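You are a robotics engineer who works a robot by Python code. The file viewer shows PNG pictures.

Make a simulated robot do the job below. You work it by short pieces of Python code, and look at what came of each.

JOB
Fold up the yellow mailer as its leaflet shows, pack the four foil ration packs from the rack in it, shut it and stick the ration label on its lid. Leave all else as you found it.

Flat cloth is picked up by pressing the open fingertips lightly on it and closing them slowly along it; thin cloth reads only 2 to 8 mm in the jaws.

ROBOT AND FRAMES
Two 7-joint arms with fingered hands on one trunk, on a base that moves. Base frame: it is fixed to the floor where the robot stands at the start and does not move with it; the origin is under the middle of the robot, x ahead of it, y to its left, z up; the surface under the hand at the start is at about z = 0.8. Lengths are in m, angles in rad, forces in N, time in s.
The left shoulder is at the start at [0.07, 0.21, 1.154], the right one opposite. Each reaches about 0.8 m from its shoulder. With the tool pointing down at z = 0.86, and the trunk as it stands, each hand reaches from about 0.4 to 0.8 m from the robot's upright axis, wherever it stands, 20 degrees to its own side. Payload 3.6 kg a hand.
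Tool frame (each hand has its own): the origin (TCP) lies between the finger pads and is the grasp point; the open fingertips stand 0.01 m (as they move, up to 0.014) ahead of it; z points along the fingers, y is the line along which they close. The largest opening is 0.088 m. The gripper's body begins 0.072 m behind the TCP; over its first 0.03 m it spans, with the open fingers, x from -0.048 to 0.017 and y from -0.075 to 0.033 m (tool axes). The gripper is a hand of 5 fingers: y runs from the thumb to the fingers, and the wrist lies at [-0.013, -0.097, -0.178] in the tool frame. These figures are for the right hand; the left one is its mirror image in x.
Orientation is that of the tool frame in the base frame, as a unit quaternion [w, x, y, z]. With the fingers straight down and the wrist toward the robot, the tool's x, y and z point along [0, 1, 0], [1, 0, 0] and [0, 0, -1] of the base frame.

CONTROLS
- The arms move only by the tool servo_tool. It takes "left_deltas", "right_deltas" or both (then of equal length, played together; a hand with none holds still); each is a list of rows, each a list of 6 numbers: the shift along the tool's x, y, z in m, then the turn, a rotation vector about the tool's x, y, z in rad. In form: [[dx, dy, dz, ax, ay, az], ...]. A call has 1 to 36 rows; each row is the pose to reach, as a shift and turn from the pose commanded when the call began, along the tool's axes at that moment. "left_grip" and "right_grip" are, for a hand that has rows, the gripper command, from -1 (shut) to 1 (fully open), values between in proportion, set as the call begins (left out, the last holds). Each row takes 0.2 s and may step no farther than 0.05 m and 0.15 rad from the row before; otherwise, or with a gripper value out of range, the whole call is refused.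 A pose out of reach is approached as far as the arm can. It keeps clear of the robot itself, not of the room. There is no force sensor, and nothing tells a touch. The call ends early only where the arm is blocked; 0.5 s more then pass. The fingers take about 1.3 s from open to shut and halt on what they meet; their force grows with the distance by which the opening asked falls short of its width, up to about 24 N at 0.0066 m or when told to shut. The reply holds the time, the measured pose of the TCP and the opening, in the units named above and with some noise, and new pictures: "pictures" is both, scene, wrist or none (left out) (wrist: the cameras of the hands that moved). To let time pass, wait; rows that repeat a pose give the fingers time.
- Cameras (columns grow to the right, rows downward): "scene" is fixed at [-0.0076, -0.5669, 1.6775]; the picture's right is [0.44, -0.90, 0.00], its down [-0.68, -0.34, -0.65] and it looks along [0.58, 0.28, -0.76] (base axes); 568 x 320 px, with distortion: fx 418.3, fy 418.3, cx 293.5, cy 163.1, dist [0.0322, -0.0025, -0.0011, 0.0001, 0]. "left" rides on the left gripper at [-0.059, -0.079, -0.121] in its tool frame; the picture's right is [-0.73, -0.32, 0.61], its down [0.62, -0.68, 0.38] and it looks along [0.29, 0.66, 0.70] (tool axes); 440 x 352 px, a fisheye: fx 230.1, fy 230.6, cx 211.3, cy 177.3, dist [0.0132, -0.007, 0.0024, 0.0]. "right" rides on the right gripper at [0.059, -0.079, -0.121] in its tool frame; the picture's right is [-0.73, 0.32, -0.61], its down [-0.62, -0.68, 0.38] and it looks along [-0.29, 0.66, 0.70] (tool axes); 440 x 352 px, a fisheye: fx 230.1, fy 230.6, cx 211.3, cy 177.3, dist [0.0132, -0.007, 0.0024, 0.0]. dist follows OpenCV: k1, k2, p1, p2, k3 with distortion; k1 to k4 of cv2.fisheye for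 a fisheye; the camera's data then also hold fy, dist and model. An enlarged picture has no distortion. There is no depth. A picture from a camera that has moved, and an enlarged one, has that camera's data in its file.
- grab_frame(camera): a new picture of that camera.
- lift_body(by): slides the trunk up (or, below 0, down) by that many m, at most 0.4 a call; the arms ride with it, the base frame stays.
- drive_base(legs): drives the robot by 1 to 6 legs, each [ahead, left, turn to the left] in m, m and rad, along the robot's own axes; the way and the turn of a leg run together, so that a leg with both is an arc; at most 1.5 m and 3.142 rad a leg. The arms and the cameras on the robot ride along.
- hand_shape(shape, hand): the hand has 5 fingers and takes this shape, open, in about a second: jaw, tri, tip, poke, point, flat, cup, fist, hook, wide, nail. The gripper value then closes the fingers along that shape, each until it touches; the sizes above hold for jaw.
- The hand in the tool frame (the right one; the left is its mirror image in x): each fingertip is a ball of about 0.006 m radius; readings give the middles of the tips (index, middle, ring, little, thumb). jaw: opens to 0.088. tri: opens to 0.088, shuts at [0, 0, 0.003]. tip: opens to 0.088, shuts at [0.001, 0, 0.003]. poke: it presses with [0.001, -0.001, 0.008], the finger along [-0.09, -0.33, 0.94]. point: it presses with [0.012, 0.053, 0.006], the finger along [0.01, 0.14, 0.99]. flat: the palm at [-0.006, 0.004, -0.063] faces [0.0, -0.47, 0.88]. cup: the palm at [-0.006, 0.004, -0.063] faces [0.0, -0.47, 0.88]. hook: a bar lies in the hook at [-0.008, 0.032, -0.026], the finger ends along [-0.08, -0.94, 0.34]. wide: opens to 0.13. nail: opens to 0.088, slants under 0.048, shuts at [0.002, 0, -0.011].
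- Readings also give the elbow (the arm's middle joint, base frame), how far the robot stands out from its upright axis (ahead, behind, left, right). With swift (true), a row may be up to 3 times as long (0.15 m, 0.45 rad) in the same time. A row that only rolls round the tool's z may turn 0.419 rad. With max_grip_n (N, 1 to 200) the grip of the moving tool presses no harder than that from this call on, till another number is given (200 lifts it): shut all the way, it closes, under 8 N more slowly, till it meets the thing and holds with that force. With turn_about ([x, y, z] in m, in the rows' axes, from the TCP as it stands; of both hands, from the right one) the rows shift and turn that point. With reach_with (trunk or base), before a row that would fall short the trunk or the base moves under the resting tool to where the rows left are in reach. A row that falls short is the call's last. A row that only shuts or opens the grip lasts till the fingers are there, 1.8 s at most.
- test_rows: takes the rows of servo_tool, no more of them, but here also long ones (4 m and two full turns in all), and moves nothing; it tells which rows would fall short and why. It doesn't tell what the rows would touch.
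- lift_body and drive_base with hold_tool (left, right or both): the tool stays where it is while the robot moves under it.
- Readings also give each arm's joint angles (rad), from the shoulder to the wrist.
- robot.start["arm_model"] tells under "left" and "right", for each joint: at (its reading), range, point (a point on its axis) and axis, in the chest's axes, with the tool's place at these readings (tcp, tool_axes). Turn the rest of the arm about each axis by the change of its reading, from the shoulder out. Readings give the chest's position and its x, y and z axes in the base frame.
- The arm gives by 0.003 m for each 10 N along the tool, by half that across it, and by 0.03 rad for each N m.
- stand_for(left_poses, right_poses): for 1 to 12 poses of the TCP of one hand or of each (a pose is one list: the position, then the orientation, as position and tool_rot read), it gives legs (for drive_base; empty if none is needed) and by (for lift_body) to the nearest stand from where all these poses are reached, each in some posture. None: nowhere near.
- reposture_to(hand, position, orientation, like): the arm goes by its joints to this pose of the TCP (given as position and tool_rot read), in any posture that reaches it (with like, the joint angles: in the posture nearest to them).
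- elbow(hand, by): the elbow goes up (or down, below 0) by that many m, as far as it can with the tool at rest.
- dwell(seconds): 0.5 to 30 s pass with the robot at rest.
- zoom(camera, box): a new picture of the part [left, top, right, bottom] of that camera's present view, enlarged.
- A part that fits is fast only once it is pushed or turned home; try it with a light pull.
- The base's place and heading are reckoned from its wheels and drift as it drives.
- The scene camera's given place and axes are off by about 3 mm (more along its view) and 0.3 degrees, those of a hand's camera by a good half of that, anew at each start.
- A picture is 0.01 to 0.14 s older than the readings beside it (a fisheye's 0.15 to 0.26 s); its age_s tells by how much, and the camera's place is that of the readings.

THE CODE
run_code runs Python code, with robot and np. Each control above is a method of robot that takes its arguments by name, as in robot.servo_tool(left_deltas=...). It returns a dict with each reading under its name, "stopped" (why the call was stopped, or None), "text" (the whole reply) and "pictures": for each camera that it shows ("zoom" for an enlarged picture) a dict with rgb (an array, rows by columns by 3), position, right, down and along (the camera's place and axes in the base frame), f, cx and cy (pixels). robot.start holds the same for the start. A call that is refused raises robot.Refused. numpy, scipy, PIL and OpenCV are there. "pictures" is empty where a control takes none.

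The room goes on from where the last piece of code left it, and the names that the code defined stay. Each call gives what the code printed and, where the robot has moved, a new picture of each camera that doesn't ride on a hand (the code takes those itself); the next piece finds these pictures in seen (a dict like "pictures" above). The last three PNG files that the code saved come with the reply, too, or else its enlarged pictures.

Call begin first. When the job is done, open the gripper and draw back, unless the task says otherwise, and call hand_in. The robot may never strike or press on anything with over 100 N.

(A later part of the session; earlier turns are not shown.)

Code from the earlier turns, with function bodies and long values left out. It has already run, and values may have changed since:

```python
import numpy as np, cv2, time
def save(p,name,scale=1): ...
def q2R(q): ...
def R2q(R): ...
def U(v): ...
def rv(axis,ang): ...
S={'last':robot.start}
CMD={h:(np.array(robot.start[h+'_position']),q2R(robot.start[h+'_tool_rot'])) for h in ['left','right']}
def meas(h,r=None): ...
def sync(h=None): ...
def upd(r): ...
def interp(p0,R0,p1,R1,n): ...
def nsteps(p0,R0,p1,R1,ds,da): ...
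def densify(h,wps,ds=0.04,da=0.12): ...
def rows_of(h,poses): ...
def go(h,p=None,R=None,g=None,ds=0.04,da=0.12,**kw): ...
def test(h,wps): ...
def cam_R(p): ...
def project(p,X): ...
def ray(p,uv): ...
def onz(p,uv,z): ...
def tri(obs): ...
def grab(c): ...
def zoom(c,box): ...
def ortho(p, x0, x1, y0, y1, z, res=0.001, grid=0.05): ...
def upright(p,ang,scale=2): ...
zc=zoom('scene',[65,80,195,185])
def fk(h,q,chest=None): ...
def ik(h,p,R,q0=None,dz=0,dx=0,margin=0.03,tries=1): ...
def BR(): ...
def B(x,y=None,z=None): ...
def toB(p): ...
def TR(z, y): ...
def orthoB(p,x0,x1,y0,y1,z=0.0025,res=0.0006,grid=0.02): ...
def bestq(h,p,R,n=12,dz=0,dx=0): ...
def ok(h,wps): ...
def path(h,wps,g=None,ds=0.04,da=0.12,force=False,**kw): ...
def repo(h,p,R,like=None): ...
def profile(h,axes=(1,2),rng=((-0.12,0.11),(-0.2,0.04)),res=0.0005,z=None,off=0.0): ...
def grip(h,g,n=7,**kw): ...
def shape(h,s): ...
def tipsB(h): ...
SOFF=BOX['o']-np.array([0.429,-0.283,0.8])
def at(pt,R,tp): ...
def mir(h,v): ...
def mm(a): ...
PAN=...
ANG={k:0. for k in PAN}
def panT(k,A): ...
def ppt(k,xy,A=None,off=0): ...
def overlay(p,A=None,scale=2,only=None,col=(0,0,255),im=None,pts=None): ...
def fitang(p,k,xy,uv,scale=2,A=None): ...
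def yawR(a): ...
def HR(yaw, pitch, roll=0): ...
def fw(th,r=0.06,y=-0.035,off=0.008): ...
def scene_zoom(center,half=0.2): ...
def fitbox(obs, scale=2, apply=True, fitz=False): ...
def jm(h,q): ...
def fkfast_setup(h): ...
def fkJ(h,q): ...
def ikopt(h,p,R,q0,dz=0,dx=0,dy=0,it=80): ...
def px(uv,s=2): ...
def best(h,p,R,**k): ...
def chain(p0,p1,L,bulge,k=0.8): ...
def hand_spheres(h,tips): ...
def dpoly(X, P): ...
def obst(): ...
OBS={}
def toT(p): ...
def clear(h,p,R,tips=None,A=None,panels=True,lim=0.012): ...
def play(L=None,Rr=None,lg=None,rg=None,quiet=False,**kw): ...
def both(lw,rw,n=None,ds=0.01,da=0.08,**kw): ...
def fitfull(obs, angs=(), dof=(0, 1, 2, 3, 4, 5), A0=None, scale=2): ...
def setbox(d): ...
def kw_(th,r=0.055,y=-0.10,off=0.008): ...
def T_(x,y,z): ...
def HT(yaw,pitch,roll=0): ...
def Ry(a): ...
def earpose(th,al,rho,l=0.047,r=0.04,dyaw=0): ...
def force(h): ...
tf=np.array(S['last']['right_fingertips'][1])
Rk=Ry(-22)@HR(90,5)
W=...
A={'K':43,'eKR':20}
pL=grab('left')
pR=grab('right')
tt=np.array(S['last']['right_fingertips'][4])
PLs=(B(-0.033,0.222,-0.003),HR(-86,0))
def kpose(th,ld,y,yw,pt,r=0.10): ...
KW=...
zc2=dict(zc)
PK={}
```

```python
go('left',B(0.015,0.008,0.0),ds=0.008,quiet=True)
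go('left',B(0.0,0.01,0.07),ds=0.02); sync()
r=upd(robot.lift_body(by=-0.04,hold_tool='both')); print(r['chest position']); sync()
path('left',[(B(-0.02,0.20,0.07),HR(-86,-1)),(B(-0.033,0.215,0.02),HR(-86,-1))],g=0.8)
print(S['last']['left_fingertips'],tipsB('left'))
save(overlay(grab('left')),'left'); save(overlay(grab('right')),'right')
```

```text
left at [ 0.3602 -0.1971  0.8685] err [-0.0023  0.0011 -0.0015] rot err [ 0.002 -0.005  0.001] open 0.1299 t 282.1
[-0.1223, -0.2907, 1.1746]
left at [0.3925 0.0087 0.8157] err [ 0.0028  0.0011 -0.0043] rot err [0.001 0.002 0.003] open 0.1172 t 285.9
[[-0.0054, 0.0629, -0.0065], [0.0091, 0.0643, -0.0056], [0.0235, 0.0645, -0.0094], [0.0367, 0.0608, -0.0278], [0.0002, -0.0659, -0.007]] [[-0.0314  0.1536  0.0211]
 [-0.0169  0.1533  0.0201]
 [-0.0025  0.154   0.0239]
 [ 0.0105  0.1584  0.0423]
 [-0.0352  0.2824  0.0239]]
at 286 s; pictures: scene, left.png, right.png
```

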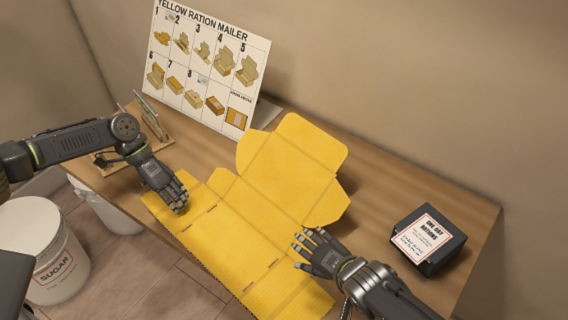

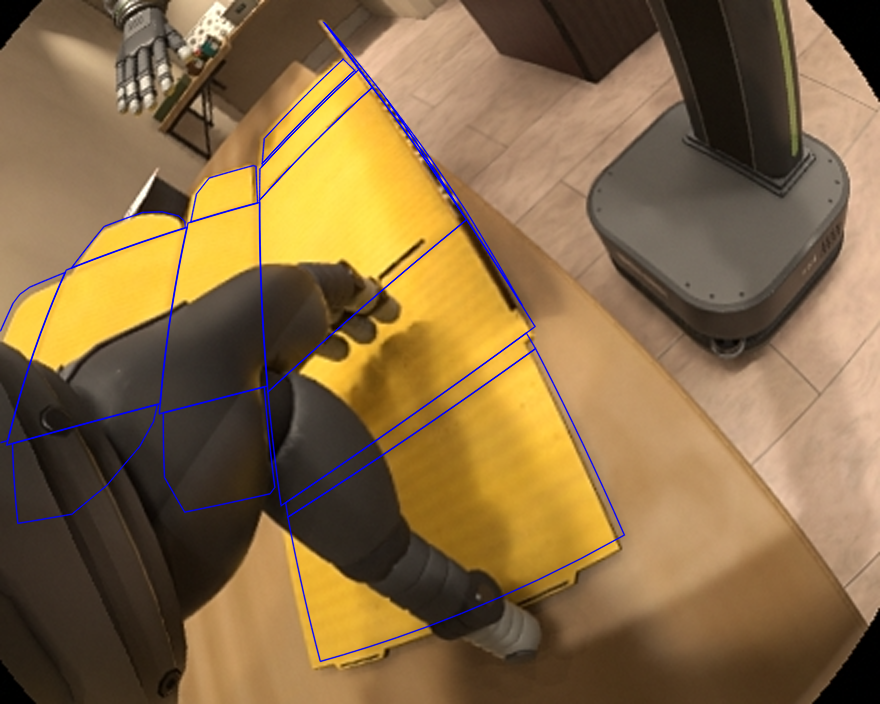

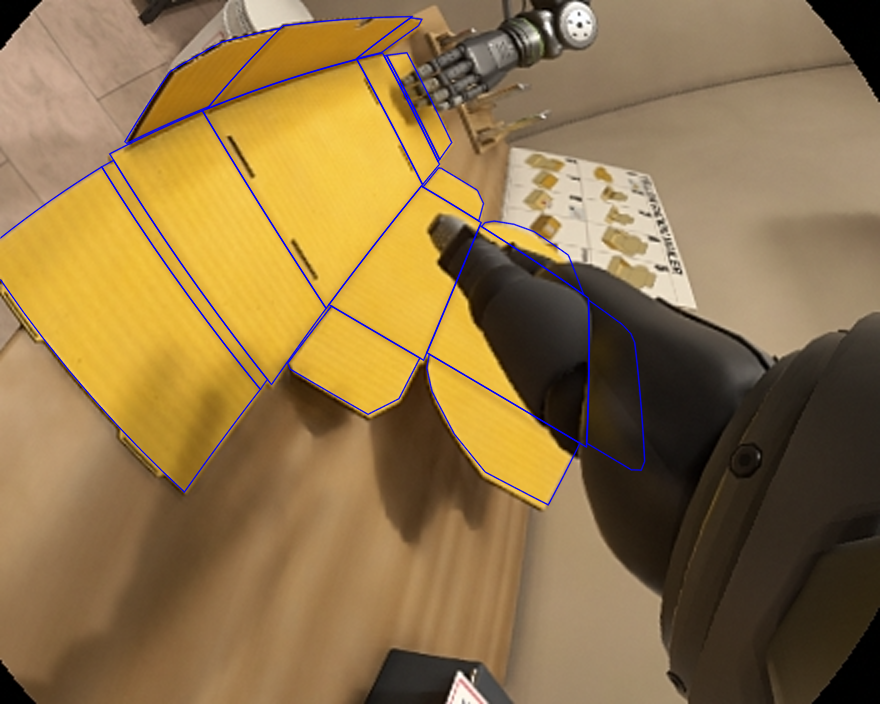

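```python
go('left',B(-0.036,0.206,0.02),g=0.6); grip('left',0.6,n=3,quiet=True)
go('left',B(-0.036,0.206,-0.008),ds=0.005); force('left'); print(tipsB('left'))
p0,R0=kpose(*KW[0])
path('right',[(p0+B(0,-0.02,0.07)-B(0,0,0),R0),(p0,R0)])
print(clear('right',*meas('right'),lim=0.03))
path('right',[kpose(*k) for k in KW[1:5]],ds=0.005); force('left'); force('right')
A={'K':75,'lid':7}
save(overlay(grab('left'),A),'left'); save(overlay(grab('right'),A),'right')
```

```text
left at [ 0.3854 -0.0005  0.8164] err [ 0.0012 -0.0004 -0.0036] rot err [0.001 0.002 0.003] open 0.1073 t 286.7
left at [ 0.3875 -0.0005  0.8045] err [ 0.0033 -0.0004  0.0125] rot err [-0.034 -0.006  0.004] open 0.106 t 289.5
left err(box) [ 3.2  0.6 12.5] rot [-0.031 -0.016  0.004]
[[-0.0336  0.1491  0.0081]
 [-0.0195  0.1478  0.0091]
 [-0.0056  0.1502  0.0102]
 [ 0.0064  0.1553  0.0273]
 [-0.0375  0.2665  0.0083]]
right at [ 0.4828 -0.4847  0.807 ] err [-0.003  -0.002  -0.0027] rot err [ 0.007  0.002 -0.005] open 0.0 t 291.5
label:palm14 dR:index12
right at [ 0.4595 -0.3676  0.857 ] err [-0.0013 -0.0012  0.0002] rot err [ 0.005  0.002 -0.009] open 0.0 t 298.4
left err(box) [ 2.7  2.7 12.7] rot [-0.014 -0.011  0.006]
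right err(box) [-0.9 -1.6  0.2] rot [ 0.004  0.003 -0.009]
at 298 s; pictures: scene, left.png, right.png
```

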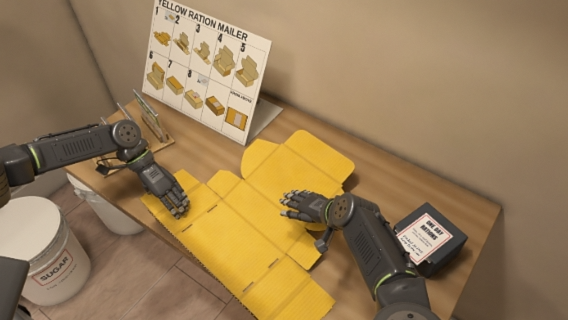

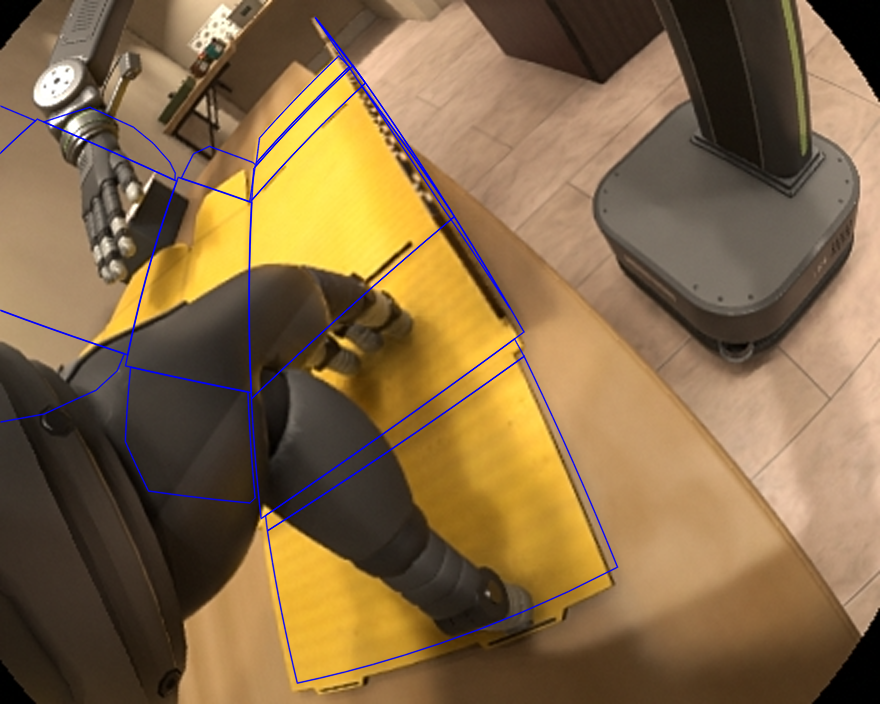

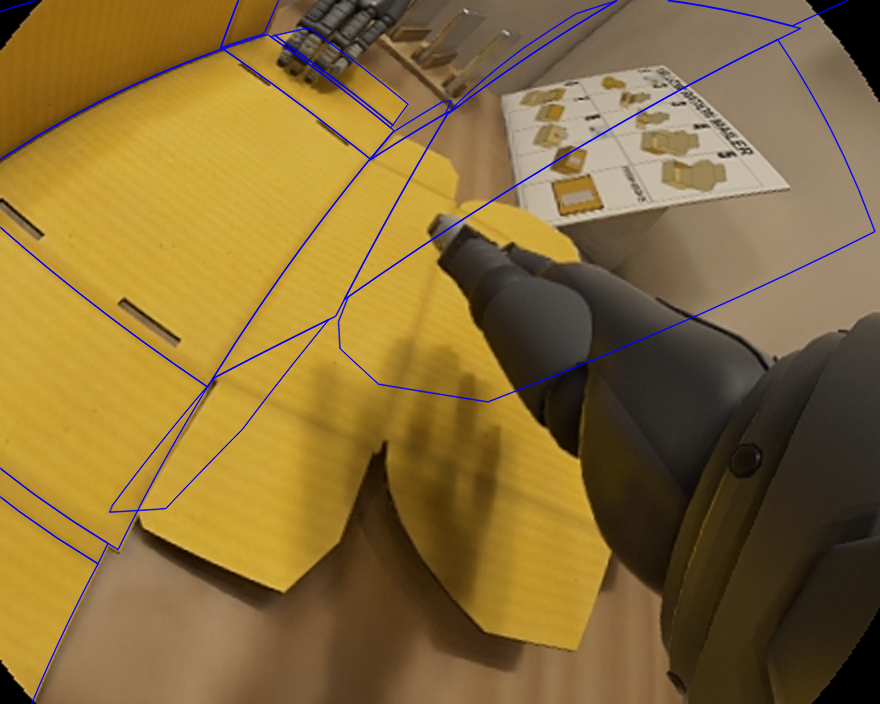

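```python
pR0=grab('right')
R=HR(85,5); path('right',[(at((0.09,-0.25,0.13),R,tt),R),(at((0.06,-0.27,0.06),R,tt),R)],ds=0.03)
pR=grab('right'); save(pR,'right',2)
d,a=fitfull([(pR0,'base',(40,-109),(149,321)),(pR0,'base',(40,109),(332,132)),(pR0,'K',(149,-108),(384,445)),(pR0,'eKR',(130,-182),(283,592)),(pR0,'dR',(263,-170),(576,651)),(pR0,'dR',(212,-170),(487,632)),(pR0,'K',(149,108),(458,205)),(pR0,'sR',(75,-190),(120,551))],angs=['K','eKR','dR'],dof=(0,1,5),A0={'K':10})
```

```text
right at [ 0.3578 -0.5338  0.8172] err [-0.0048  0.0015 -0.0015] rot err [ 0.007  0.002 -0.009] open 0.0 t 300.8
mm [1.5 0.3 0. ] deg [ 0.   0.  -0.1] {'K': 15.8, 'eKR': 8.7, 'dR': -5.1} res [ 2.  4.  1.  2. -3.  0. -1. -1.  3. -1. -3. -1. -2.  0.  1. -1.]
at 301 s; pictures: scene, right.png
```

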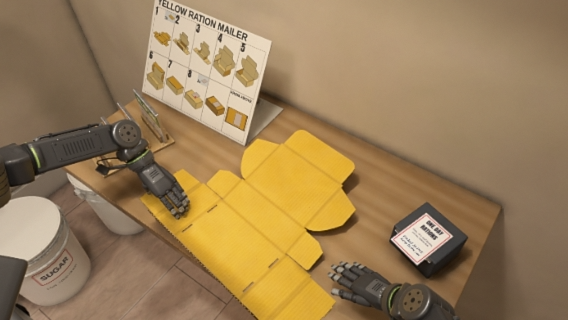

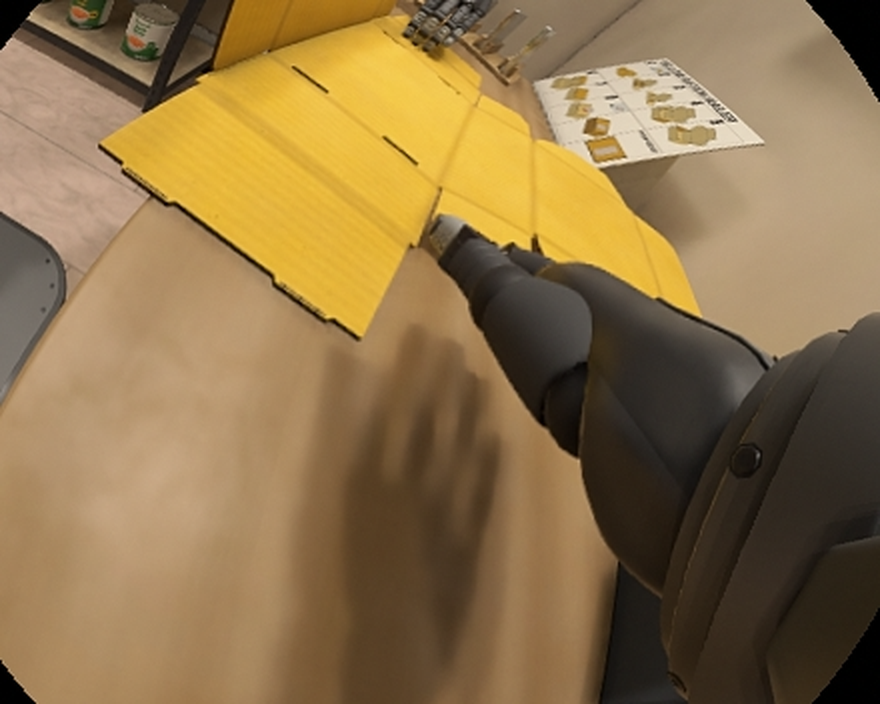

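```python
setbox(d); ANG.update(K=16,eKR=9,dR=-5)
def clear_d(h,p,R,sph,A,skip=()):
    C,r,nm=sph; W=C@R.T+p; out={}
    T=toT(W); out['table']=np.hypot(np.maximum(-0.148-T[:,0],0),np.maximum(T[:,2],0))+np.minimum(T[:,2],0)*(T[:,0]>-0.148)-r
    for k,P in obst().items(): out[k]=dpoly(W,P)-r
    for k in PAN: out[k]=dpoly(W,B(ppt(k,PAN[k][2],A)))-r-0.0015
    return {k:(d.min(),nm[d.argmin()]) for k,d in out.items() if k not in skip}
def chk(h,wps,A=None,tips=None,lim=0.008,start=None,other=True,ret=False):
    A={**ANG,**(A or {})}; sph=hand_spheres(h,S['last'][h+'_fingertips'] if tips is None else tips); worst={}
    o='left' if h=='right' else 'right'; C2,r2,n2=hand_spheres(o,S['last'][o+'_fingertips']); po,Ro=meas(o); W2=C2@Ro.T+po
    a=start or CMD[h]
    for i,(p,R) in enumerate(wps):
        R=a[1] if R is None else R; n=nsteps(*a,p,R,0.008,0.06)
        for j,(pp,RR) in enumerate(interp(*a,p,R,n)):
            c=clear_d(h,pp,RR,sph,A)
            if other:
                D=np.linalg.norm((sph[0]@RR.T+pp)[:,None]-W2[None],axis=2)-sph[1][:,None]-r2[None]; c['other']=(D.min()-0.01,sph[2][D.min(1).argmin()])
            for k,(dd,nm) in c.items():
                if dd<worst.get(k,(9,))[0]: worst[k]=(dd,nm,i+(j+1)/n)
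        a=(p,R)
    s=' '.join('%s:%s%d@%.1f'%(k,v[1],round(v[0]*1000),v[2]) for k,v in worst.items() if v[0]<lim)
    print('chk',h,s or 'clear')
    return worst
def safe(h,wps,allow=(),lim=0.004,g=None,**kw):
    wps=[(np.array(p,float),R) for p,R in wps]
    w=chk(h,wps)
    bad=[k for k,v in w.items() if v[0]<lim and k not in allow]
    if bad: raise RuntimeError('would touch '+str(bad))
    return path(h,wps,g=g,**kw)
tmR=np.array(S['last']['right_fingertips'][1]); tt=np.array(S['last']['right_fingertips'][4])
def fp(P,yw,pt,roll): R=Ry(-roll)@HR(yw,pt); return at(P,R,tmR),R
WI=[fp((0.15,-0.225,0.03),72,8,10),fp((0.19,-0.20,0.017),72,10,14),fp((0.212,-0.165,0.015),74,12,16),fp((0.22,-0.13,0.016),76,12,18)]
chk('right',WI,lim=0.02)
for p,R in WI:
    C,r_,nm=hand_spheres('right',S['last']['right_fingertips']); W=toB(C@R.T+p); print(W[nm=='thumb'][-1],W[nm=='cam'][0],best('right',p,R)[1:3])
```

```text
chk right table:thumb6@4.0 dR:ring-8@4.0
[ 0.0928 -0.2538  0.0369] [ 0.0116 -0.3814  0.0931] (np.float64(5.558049685633556e-16), np.float64(0.9731951431636272))
[ 0.1327 -0.2294  0.0184] [ 0.0482 -0.3592  0.0636] (np.float64(2.7194799110210365e-16), np.float64(1.0010529085594646))
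[ 0.156  -0.1968  0.0131] [ 0.0753 -0.331   0.0516] (np.float64(1.2412670766236366e-16), np.float64(0.9350825884857236))
[ 0.1652 -0.1637  0.0125] [ 0.0876 -0.3002  0.0496] (np.float64(4.3709524189038457e-16), np.float64(0.8525252037027898))
at 301 s; pictures: none, as the robot has not moved
```

```python
go('left',B(-0.036,0.206,0.01),ds=0.008,quiet=True); go('left',B(-0.03,0.2,0.05),quiet=True); sync('left')
safe('left',[(B(0.005,0.01,0.05),HR(-82,-1)),(B(0.005,0.01,0.02),HR(-82,-1))],g=1)
go('left',B(0.005,0.01,-0.017),ds=0.005,quiet=True); force('left')
sync('right')
WI=[fp((0.15,-0.225,0.03),72,8,6),fp((0.19,-0.20,0.015),72,12,8),fp((0.212,-0.165,0.0125),74,14,10),fp((0.22,-0.135,0.0135),76,14,12)]
safe('right',WI[:2],ds=0.02); force('right')
safe('right',WI[2:],allow=('dR',),ds=0.006); force('right')
save(overlay(grab('left')),'left'); save(overlay(grab('right')),'right')
```

```text
chk left clear
left at [ 0.3729 -0.2     0.8247] err [ 0.0041 -0.0002  0.0047] rot err [-0.001 -0.001 -0.003] open 0.1296 t 305.4
left err(box) [ 3.6  3.2 10.8] rot [-0.021 -0.013 -0.003]
chk right clear
right at [ 0.434  -0.5216  0.7767] err [-0.0005 -0.0029 -0.    ] rot err [-0.006 -0.004  0.001] open 0.0 t 310.4
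right err(box) [ 0.4 -2.9 -0. ] rot [-0.005 -0.005  0.001]
chk right table:index5@1.0 dR:index-6@2.0
right at [ 0.4907 -0.4696  0.7735] err [ 0.0005 -0.0009  0.0019] rot err [-0.003  0.     0.002] open 0.0 t 313.7
right err(box) [ 0.7 -0.7  1.9] rot [-0.003 -0.001  0.002]
at 314 s; pictures: scene, left.png, right.png
```

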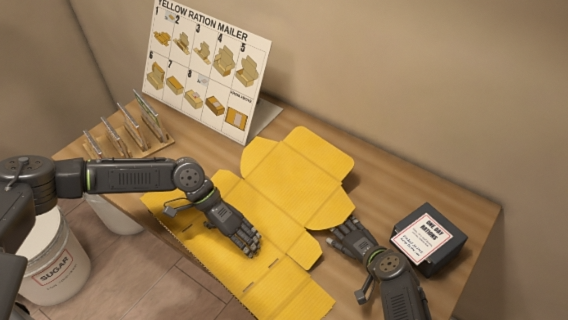

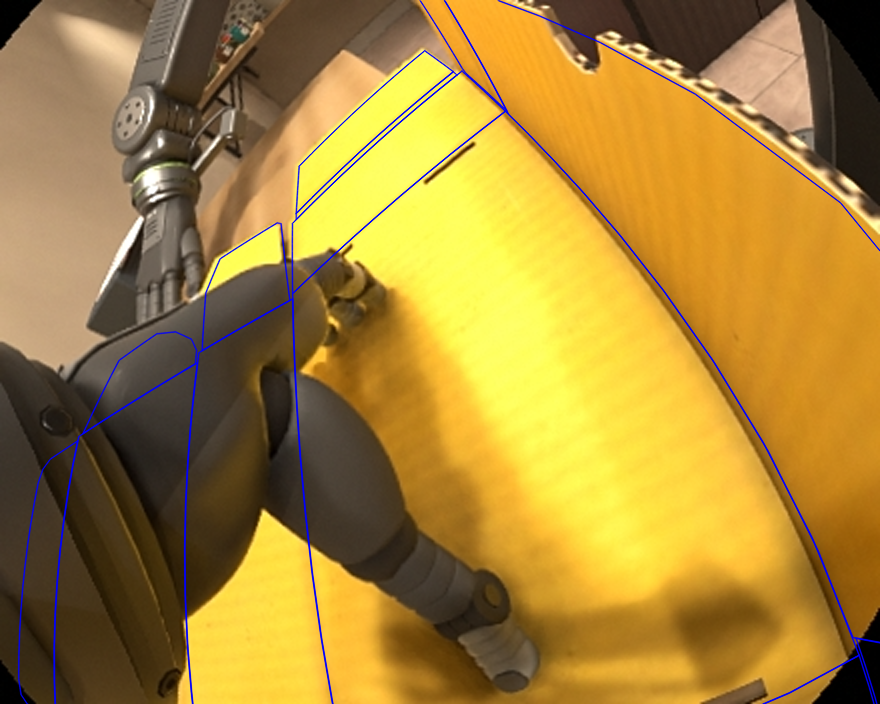

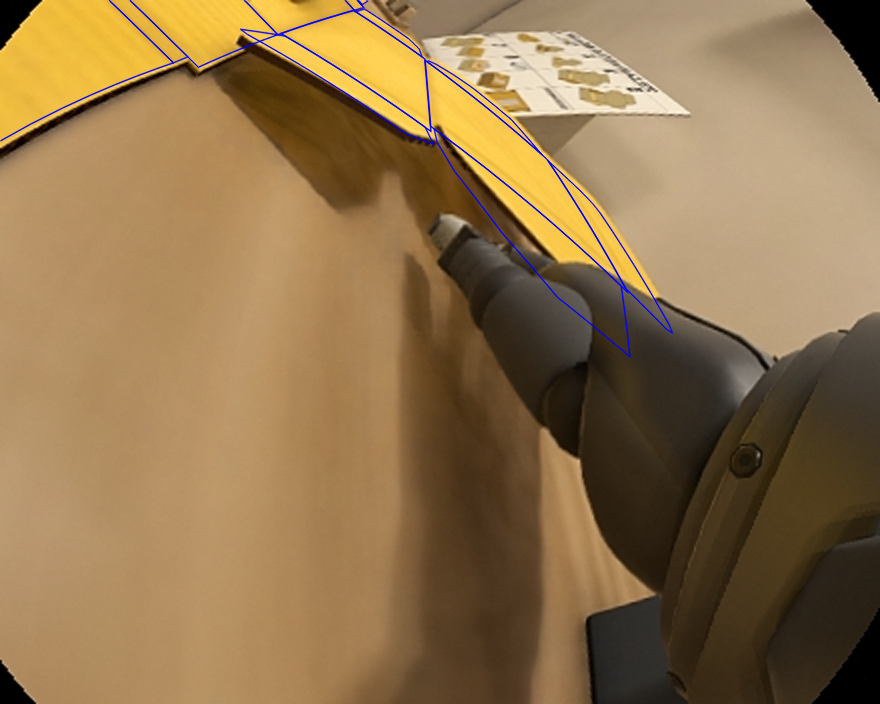

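```python
go('left',B(0.005,0.01,-0.021),ds=0.005,quiet=True)
W=[fp((0.214,-0.127,0.035),76,14,20),fp((0.205,-0.115,0.055),78,14,25),fp((0.19,-0.088,0.072),80,12,22)]
chk('right',W,A={'K':45})
path('right',W,ds=0.005)
A={'K':48}; save(overlay(grab('right'),A),'z1')
W2=[kpose(60,4,-0.088,85,8)]
path('right',W2,ds=0.005)
A={'K':60,'lid':4}; force('left')
save(overlay(grab('left'),A),'left'); save(overlay(grab('right'),A),'right')
```

```text
chk right lid:index0@3.0 dR:little-10@3.0
right at [ 0.4828 -0.4231  0.8325] err [-0.0022 -0.0018  0.0008] rot err [ 0.002 -0.007  0.006] open 0.0808 t 318.5
right at [ 0.4763 -0.3813  0.8414] err [-0.0004 -0.0007  0.    ] rot err [ 0.001 -0.002  0.003] open 0.0 t 321.0
left err(box) [ 4.   0.6 15.8] rot [-0.039 -0.024 -0.003]
at 321 s; pictures: scene, z1.png, left.png, right.png
```

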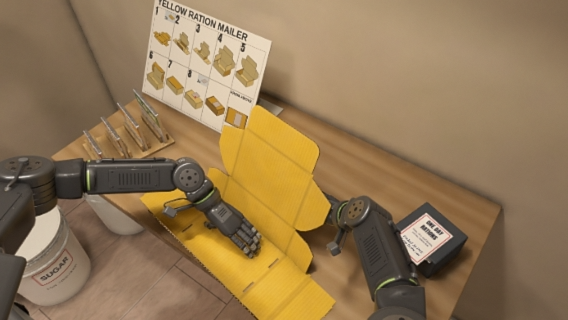

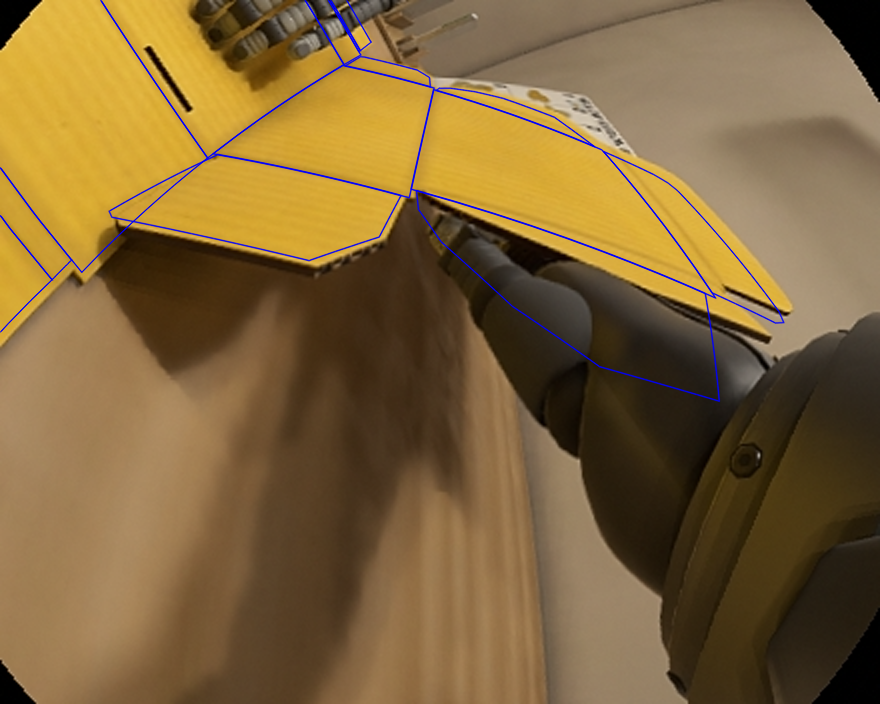

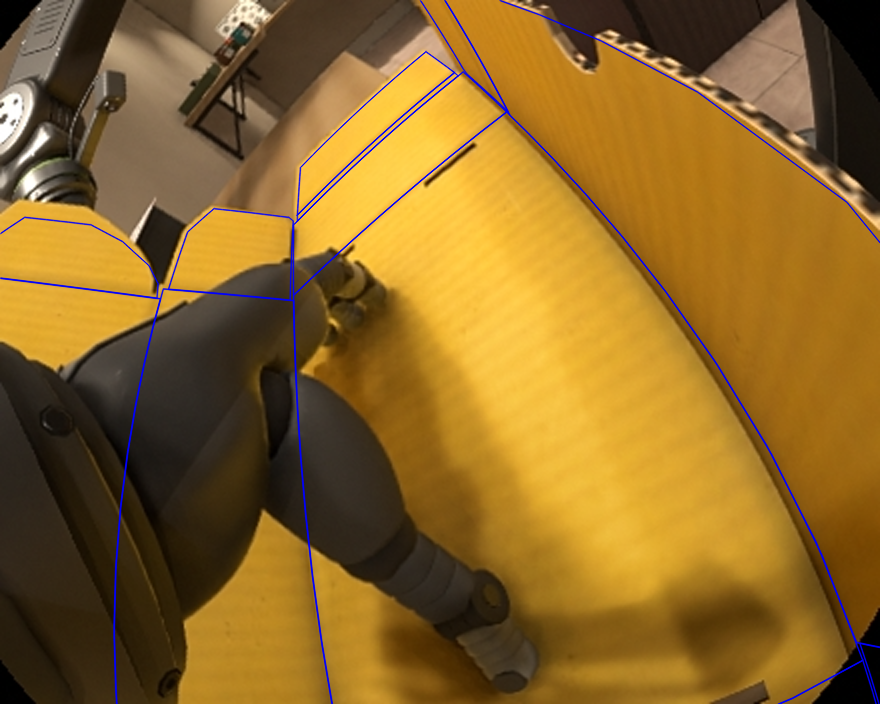

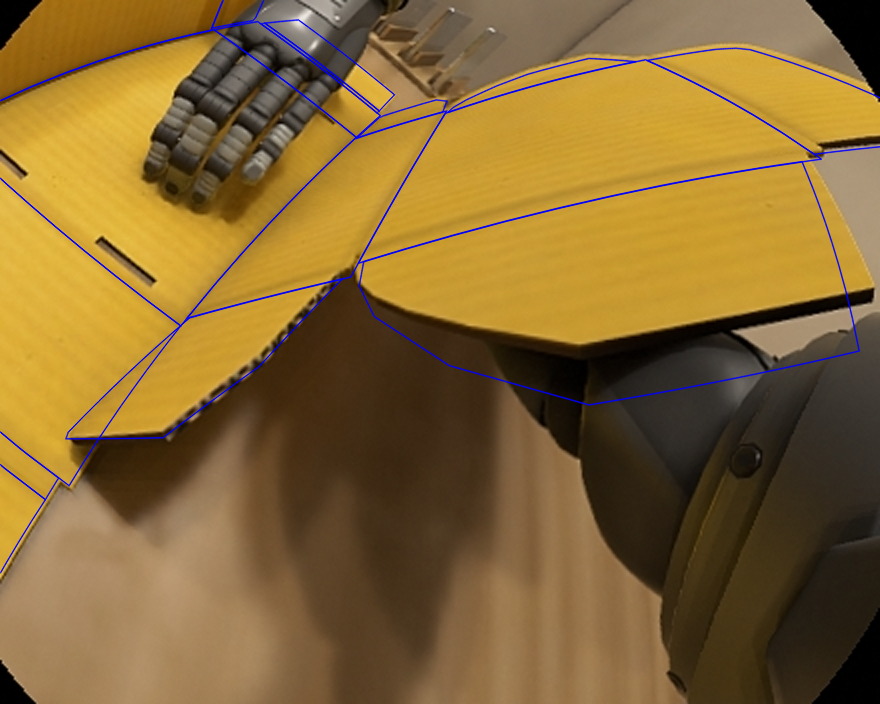

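```python
ANG['dR']=3
print(clear('left',*meas('left'),A={'K':90,'lid':8},lim=0.02))
path('right',[kpose(75,7,-0.08,85,5),kpose(88,8,-0.08,85,3)],ds=0.005); force('left')
A={'K':88,'lid':8}; save(overlay(grab('right'),A),'z1')
path('right',[kpose(75,5,-0.08,85,5),kpose(60,2,-0.085,85,8),kpose(50,0,-0.088,85,8)],ds=0.006)
ANG['K']=52
go('left',B(0.005,0.01,0.0),ds=0.008,quiet=True); go('left',B(0.0,0.012,0.05),ds=0.02,quiet=True); sync('left')
safe('left',[(B(-0.03,0.2,0.05),HR(-86,-1)),(B(-0.037,0.206,0.02),HR(-86,-1))],g=0.6)
save(overlay(grab('left')),'left'); save(overlay(grab('right')),'right')
```

```text
table:thumb0 base:thumb-3 K:little10 lid:wrist9 dL:wrist9
right at [ 0.4323 -0.3633  0.8637] err [ 0.0004 -0.0007  0.0019] rot err [-0.001  0.    -0.005] open 0.0 t 323.8
left err(box) [ 4.   0.6 15.7] rot [-0.039 -0.024 -0.003]
right at [ 0.4901 -0.3855  0.8292] err [-0.0008 -0.0006  0.0003] rot err [-0.003 -0.001  0.002] open 0.0 t 328.1
chk left clear
left at [ 0.3822 -0.0007  0.8216] err [-0.0029 -0.0006  0.0016] rot err [0.001 0.006 0.004] open 0.1031 t 332.9
at 333 s; pictures: scene, z1.png, left.png, right.png
```

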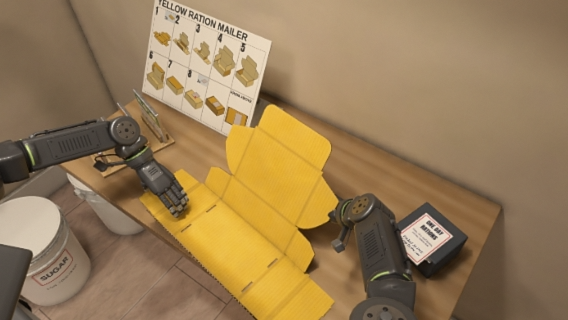

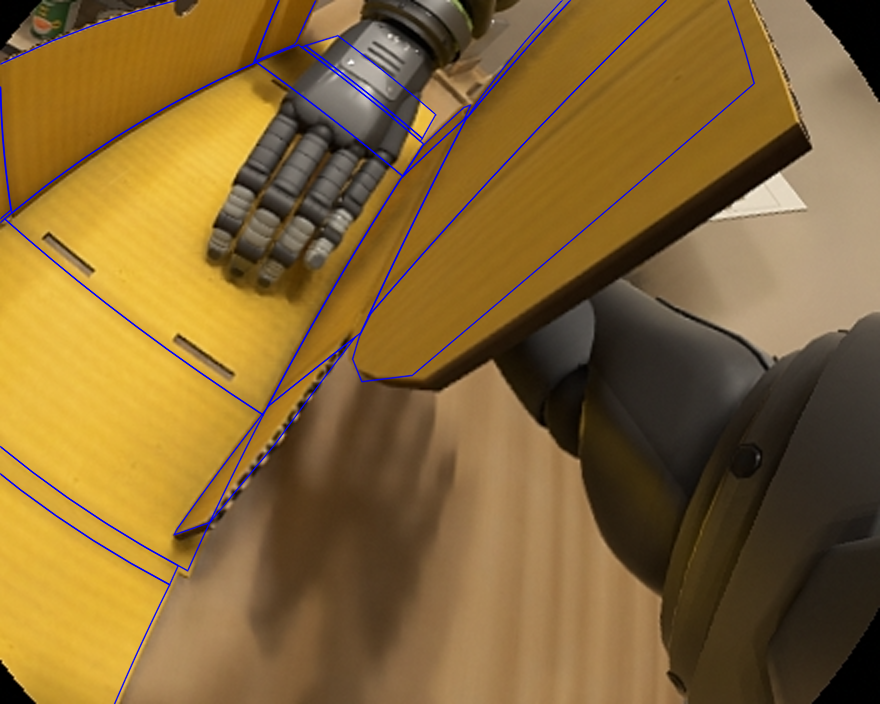

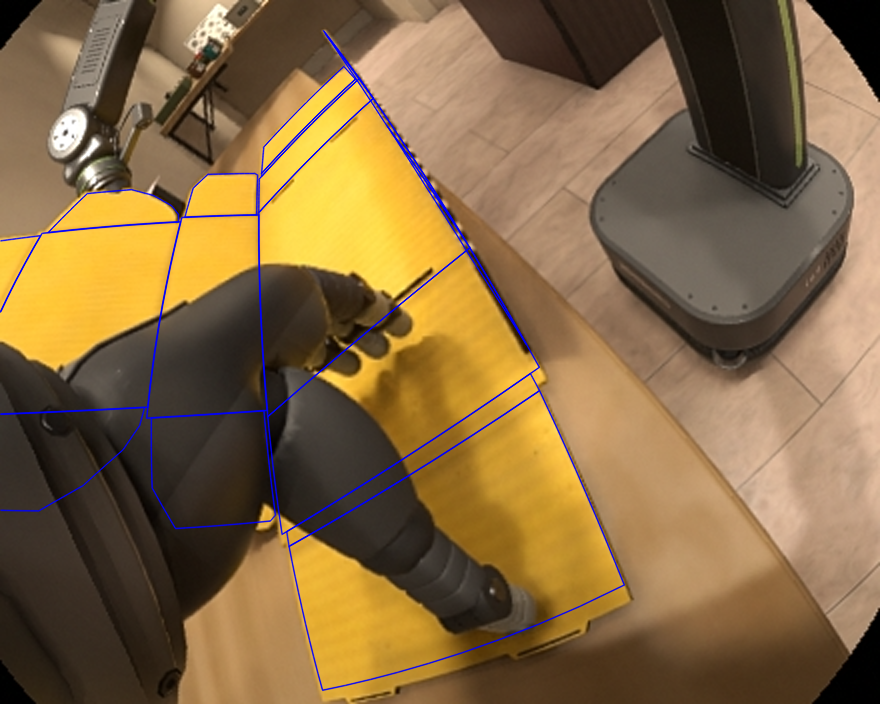

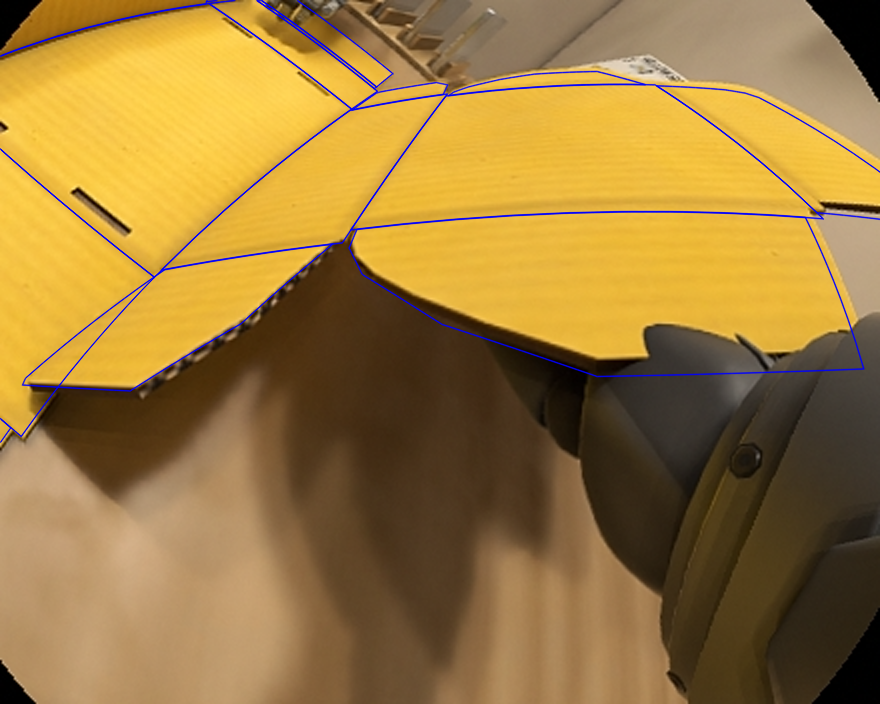

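```python
go('left',B(-0.037,0.206,-0.015),ds=0.005,quiet=True); force('left')
path('right',[kpose(60,2,-0.085,85,8),kpose(75,3,-0.078,85,5),kpose(90,4,-0.075,85,3),kpose(103,5,-0.072,85,0),kpose(115,5,-0.07,85,0)],ds=0.006); force('left'); force('right')
A={'K':115,'lid':3}
save(overlay(grab('left'),A),'left'); save(overlay(grab('right'),A),'right')
```

```text
left err(box) [-0.5 -1.7 18.9] rot [-0.024 -0.011  0.006]
right at [ 0.3906 -0.343   0.8593] err [-0.0002 -0.001   0.0021] rot err [ 0.004 -0.001 -0.004] open 0.0 t 340.0
left err(box) [-0.5 -1.5 19.4] rot [-0.018 -0.011  0.008]
right err(box) [ 0.1 -1.   2.1] rot [ 0.004  0.    -0.004]
at 340 s; pictures: scene, left.png, right.png
```

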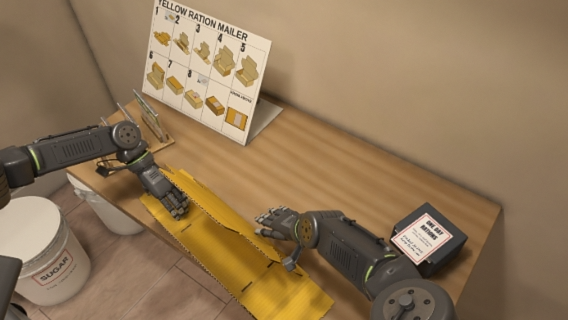

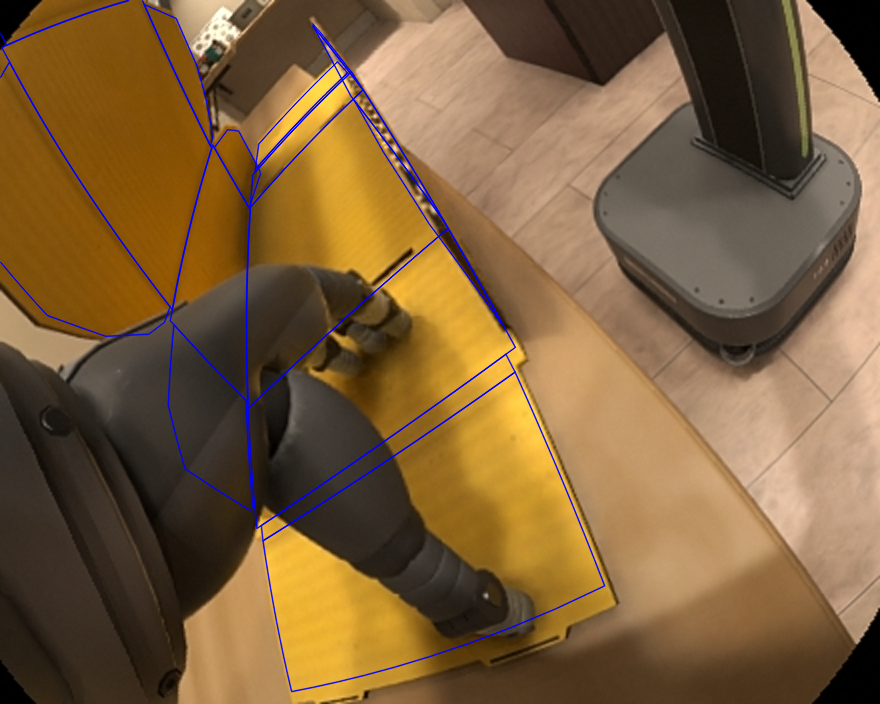

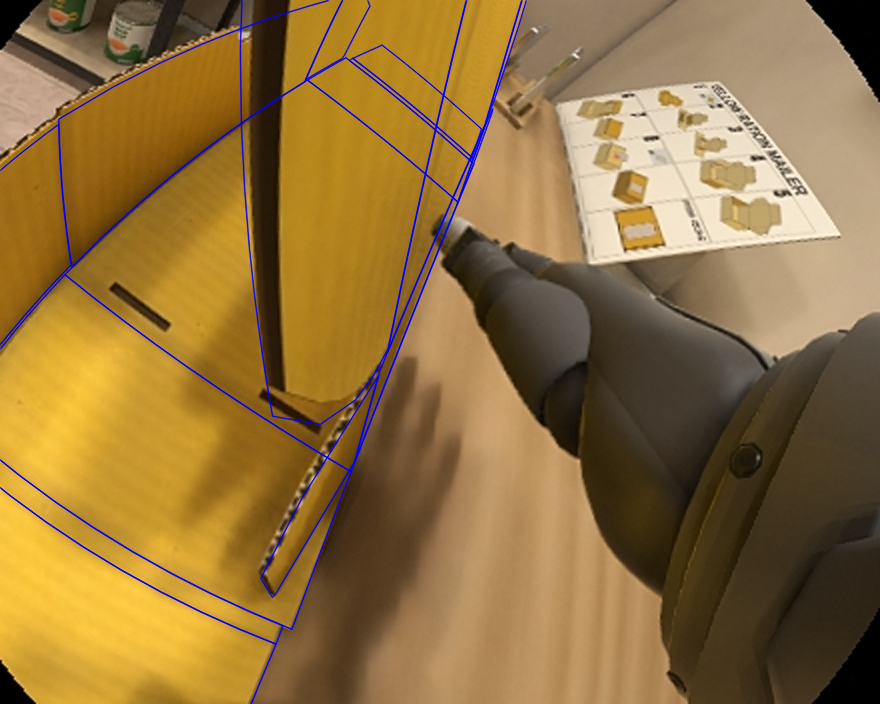

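```python
path('right',[kpose(125,4,-0.07,85,0),kpose(135,4,-0.07,85,0),kpose(144,4,-0.07,85,0)],ds=0.005); force('left'); force('right')
upd(robot.dwell(seconds=3))
A={'K':143,'lid':4}
save(overlay(grab('right'),A),'z1')
path('right',[kpose(t,2,-0.07,85,0) for t in [130,120,110,100,90,80,70]],ds=0.008)
A={'K':90,'lid':0}; pL=grab('left'); pR=grab('right')
save(overlay(pL,A),'left'); save(overlay(pR,A),'right')
```

```text
right at [ 0.3504 -0.3326  0.8316] err [-0.0018 -0.0023  0.0039] rot err [ 0.014 -0.001 -0.003] open 0.0 t 343.1
left err(box) [-0.7 -1.7 19.4] rot [-0.018 -0.011  0.008]
right err(box) [-1.  -2.7  3.9] rot [ 0.014  0.003 -0.003]
right at [ 0.4648 -0.3644  0.8553] err [-0.001   0.0001 -0.0001] rot err [-0.003 -0.004  0.003] open 0.0 t 351.9
at 352 s; pictures: scene, z1.png, left.png, right.png
```

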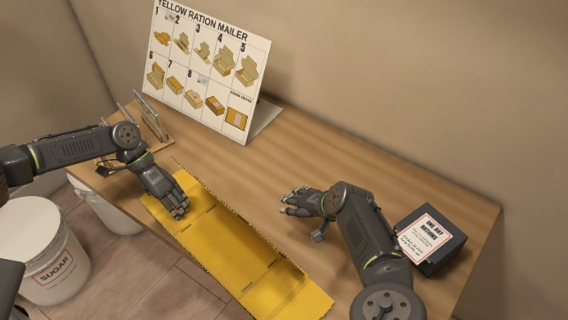

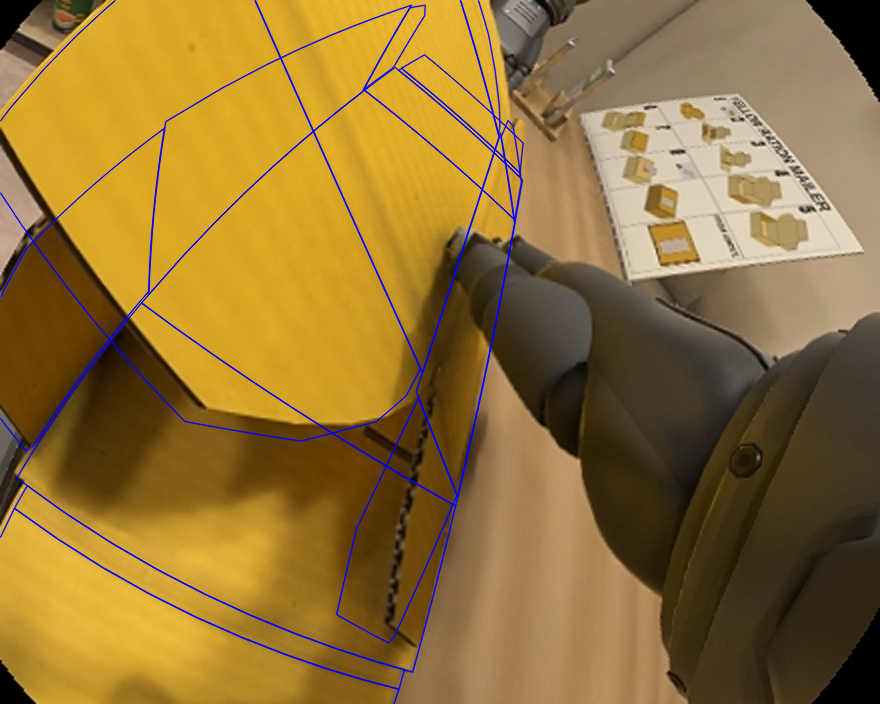

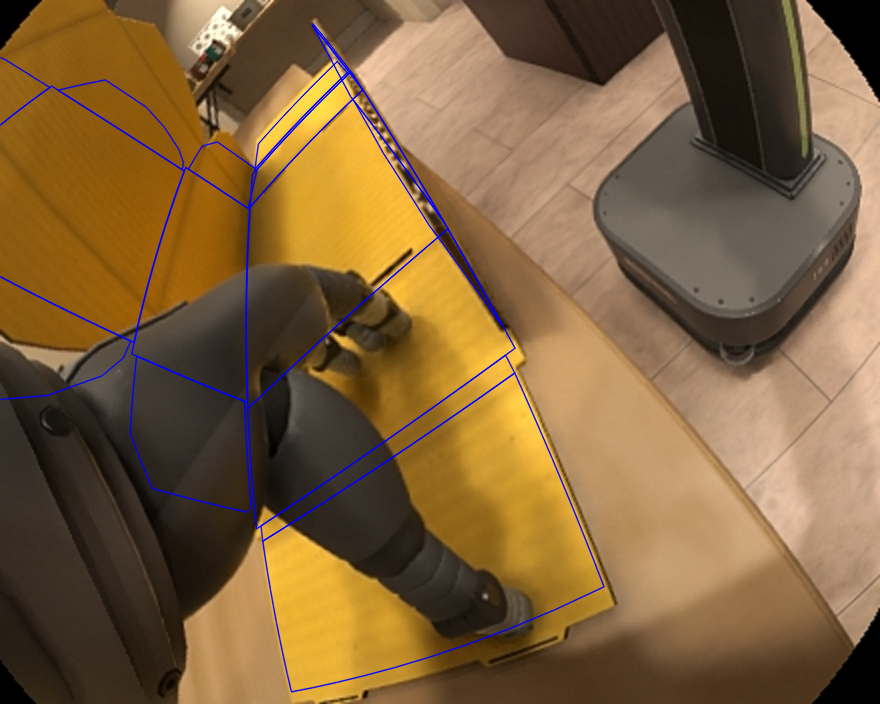

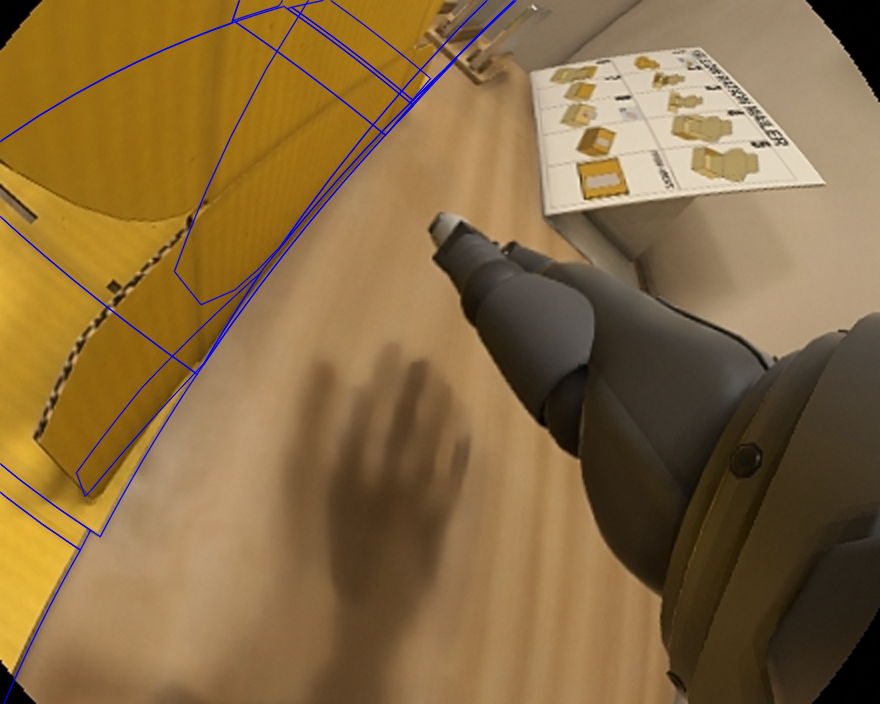

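```python
def crop(p,box,s=2): return zoom(p,box)
d,a=fitfull([(pR,'K',(149,-108),(203,205)),(pR,'eKR',(130,-182),(37,438)),(pR,'eKR',(80,-182),(88,497)),(pR,'sR',(75,-190),(100,537)),(pL,'dR',(263,-170),(130,17)),(pL,'dR',(212,-170),(181,42)),(pL,'lid',(293,-104),(80,0)),(pL,'K',(149,-108),(208,148))][:6]+[(pL,'K',(149,-108),(208,148))],angs=['K','eKR','lid','dR'],dof=(0,),A0={'K':110})
upd(robot.dwell(seconds=10))
pR2=grab('right'); save(np.hstack([pR['rgb'],pR2['rgb']]),'z1',1.5)
```

```text
mm [-1.1  0.   0. ] deg [0. 0. 0.] {'K': 108.2, 'eKR': 5.4, 'lid': -23.7, 'dR': 82.6} res [-5.  9. -6.  5. -1.  2. -3. -2.  1.  2.  2.  6. -3.  2.]
at 362 s; pictures: scene, z1.png
```

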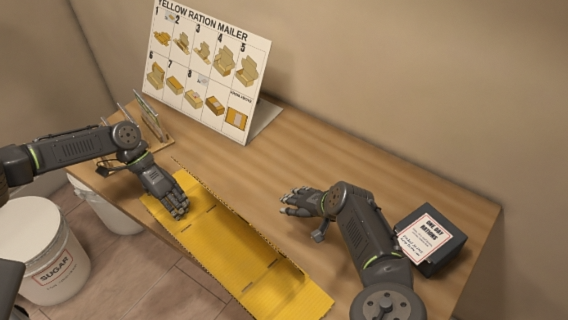

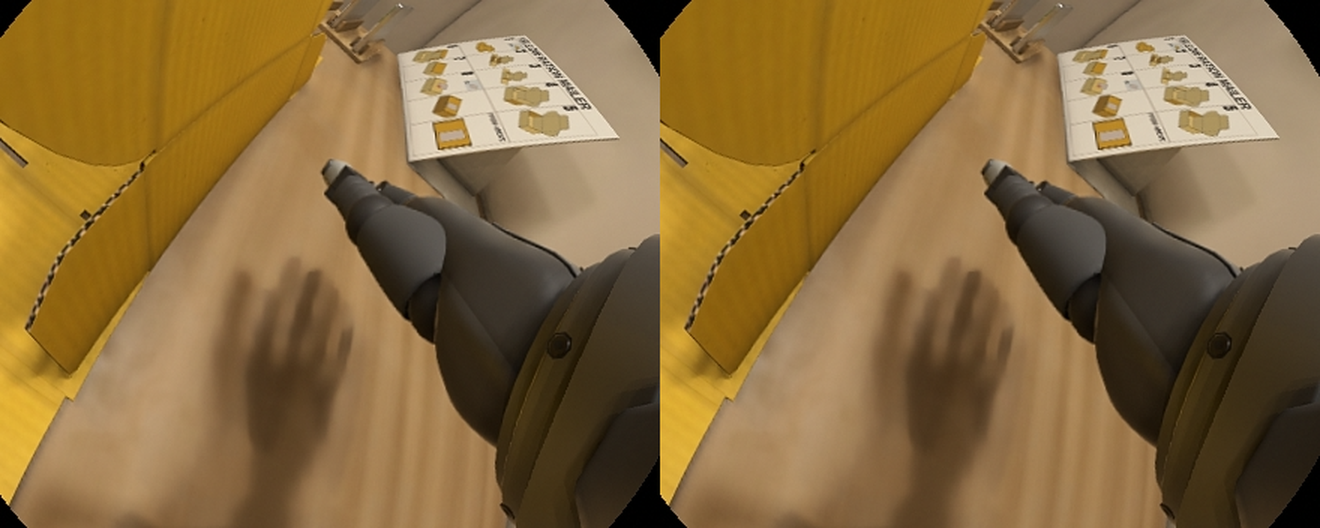

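```python
ANG.update(K=109,eKR=5,dR=5,lid=0)
R1=HR(85,0); R2=HR(25,10)
def kin(th,r=0.062,y=-0.05): return at(ppt('K',[0.075+r,y],{**ANG,'K':th},0.008),R2,tmR),R2
W=[(at((0.16,-0.21,0.11),R1,tmR),R1),(at((0.02,-0.23,0.13),HR(70,5),tmR),HR(70,5)),(at((-0.04,-0.12,0.125),HR(35,10),tmR),HR(35,10)),(at((-0.01,-0.06,0.09),R2,tmR),R2),kin(120)]
print(test('right',W+[kin(80)]).split('\n')[0])
safe('right',W)
chk('right',[kin(80)],A={'K':80})
path('right',[kin(t) for t in [110,100,92,85]],ds=0.005)
path('right',[kin(t) for t in [100,112,125]],ds=0.008)
pL=grab('left'); pR=grab('right'); A={'K':95}
save(overlay(pL,A),'left'); save(overlay(pR,A),'right')
```

```text
every row is in reach
chk right F:thumb8@5.0
right at [ 0.2965 -0.2693  0.821 ] err [-0.0005 -0.0004  0.0001] rot err [-0.003 -0.003  0.008] open 0.0 t 366.9
chk right K:ring1@1.0 lid:ring5@1.0
right at [ 0.3287 -0.2803  0.8349] err [-0.0022 -0.0012  0.0012] rot err [-0.002 -0.007  0.009] open 0.0 t 369.6
right at [ 0.2922 -0.2675  0.8188] err [-0.0008  0.0002  0.0014] rot err [-0.002 -0.007  0.009] open 0.0 t 371.6
at 372 s; pictures: scene, left.png, right.png
```

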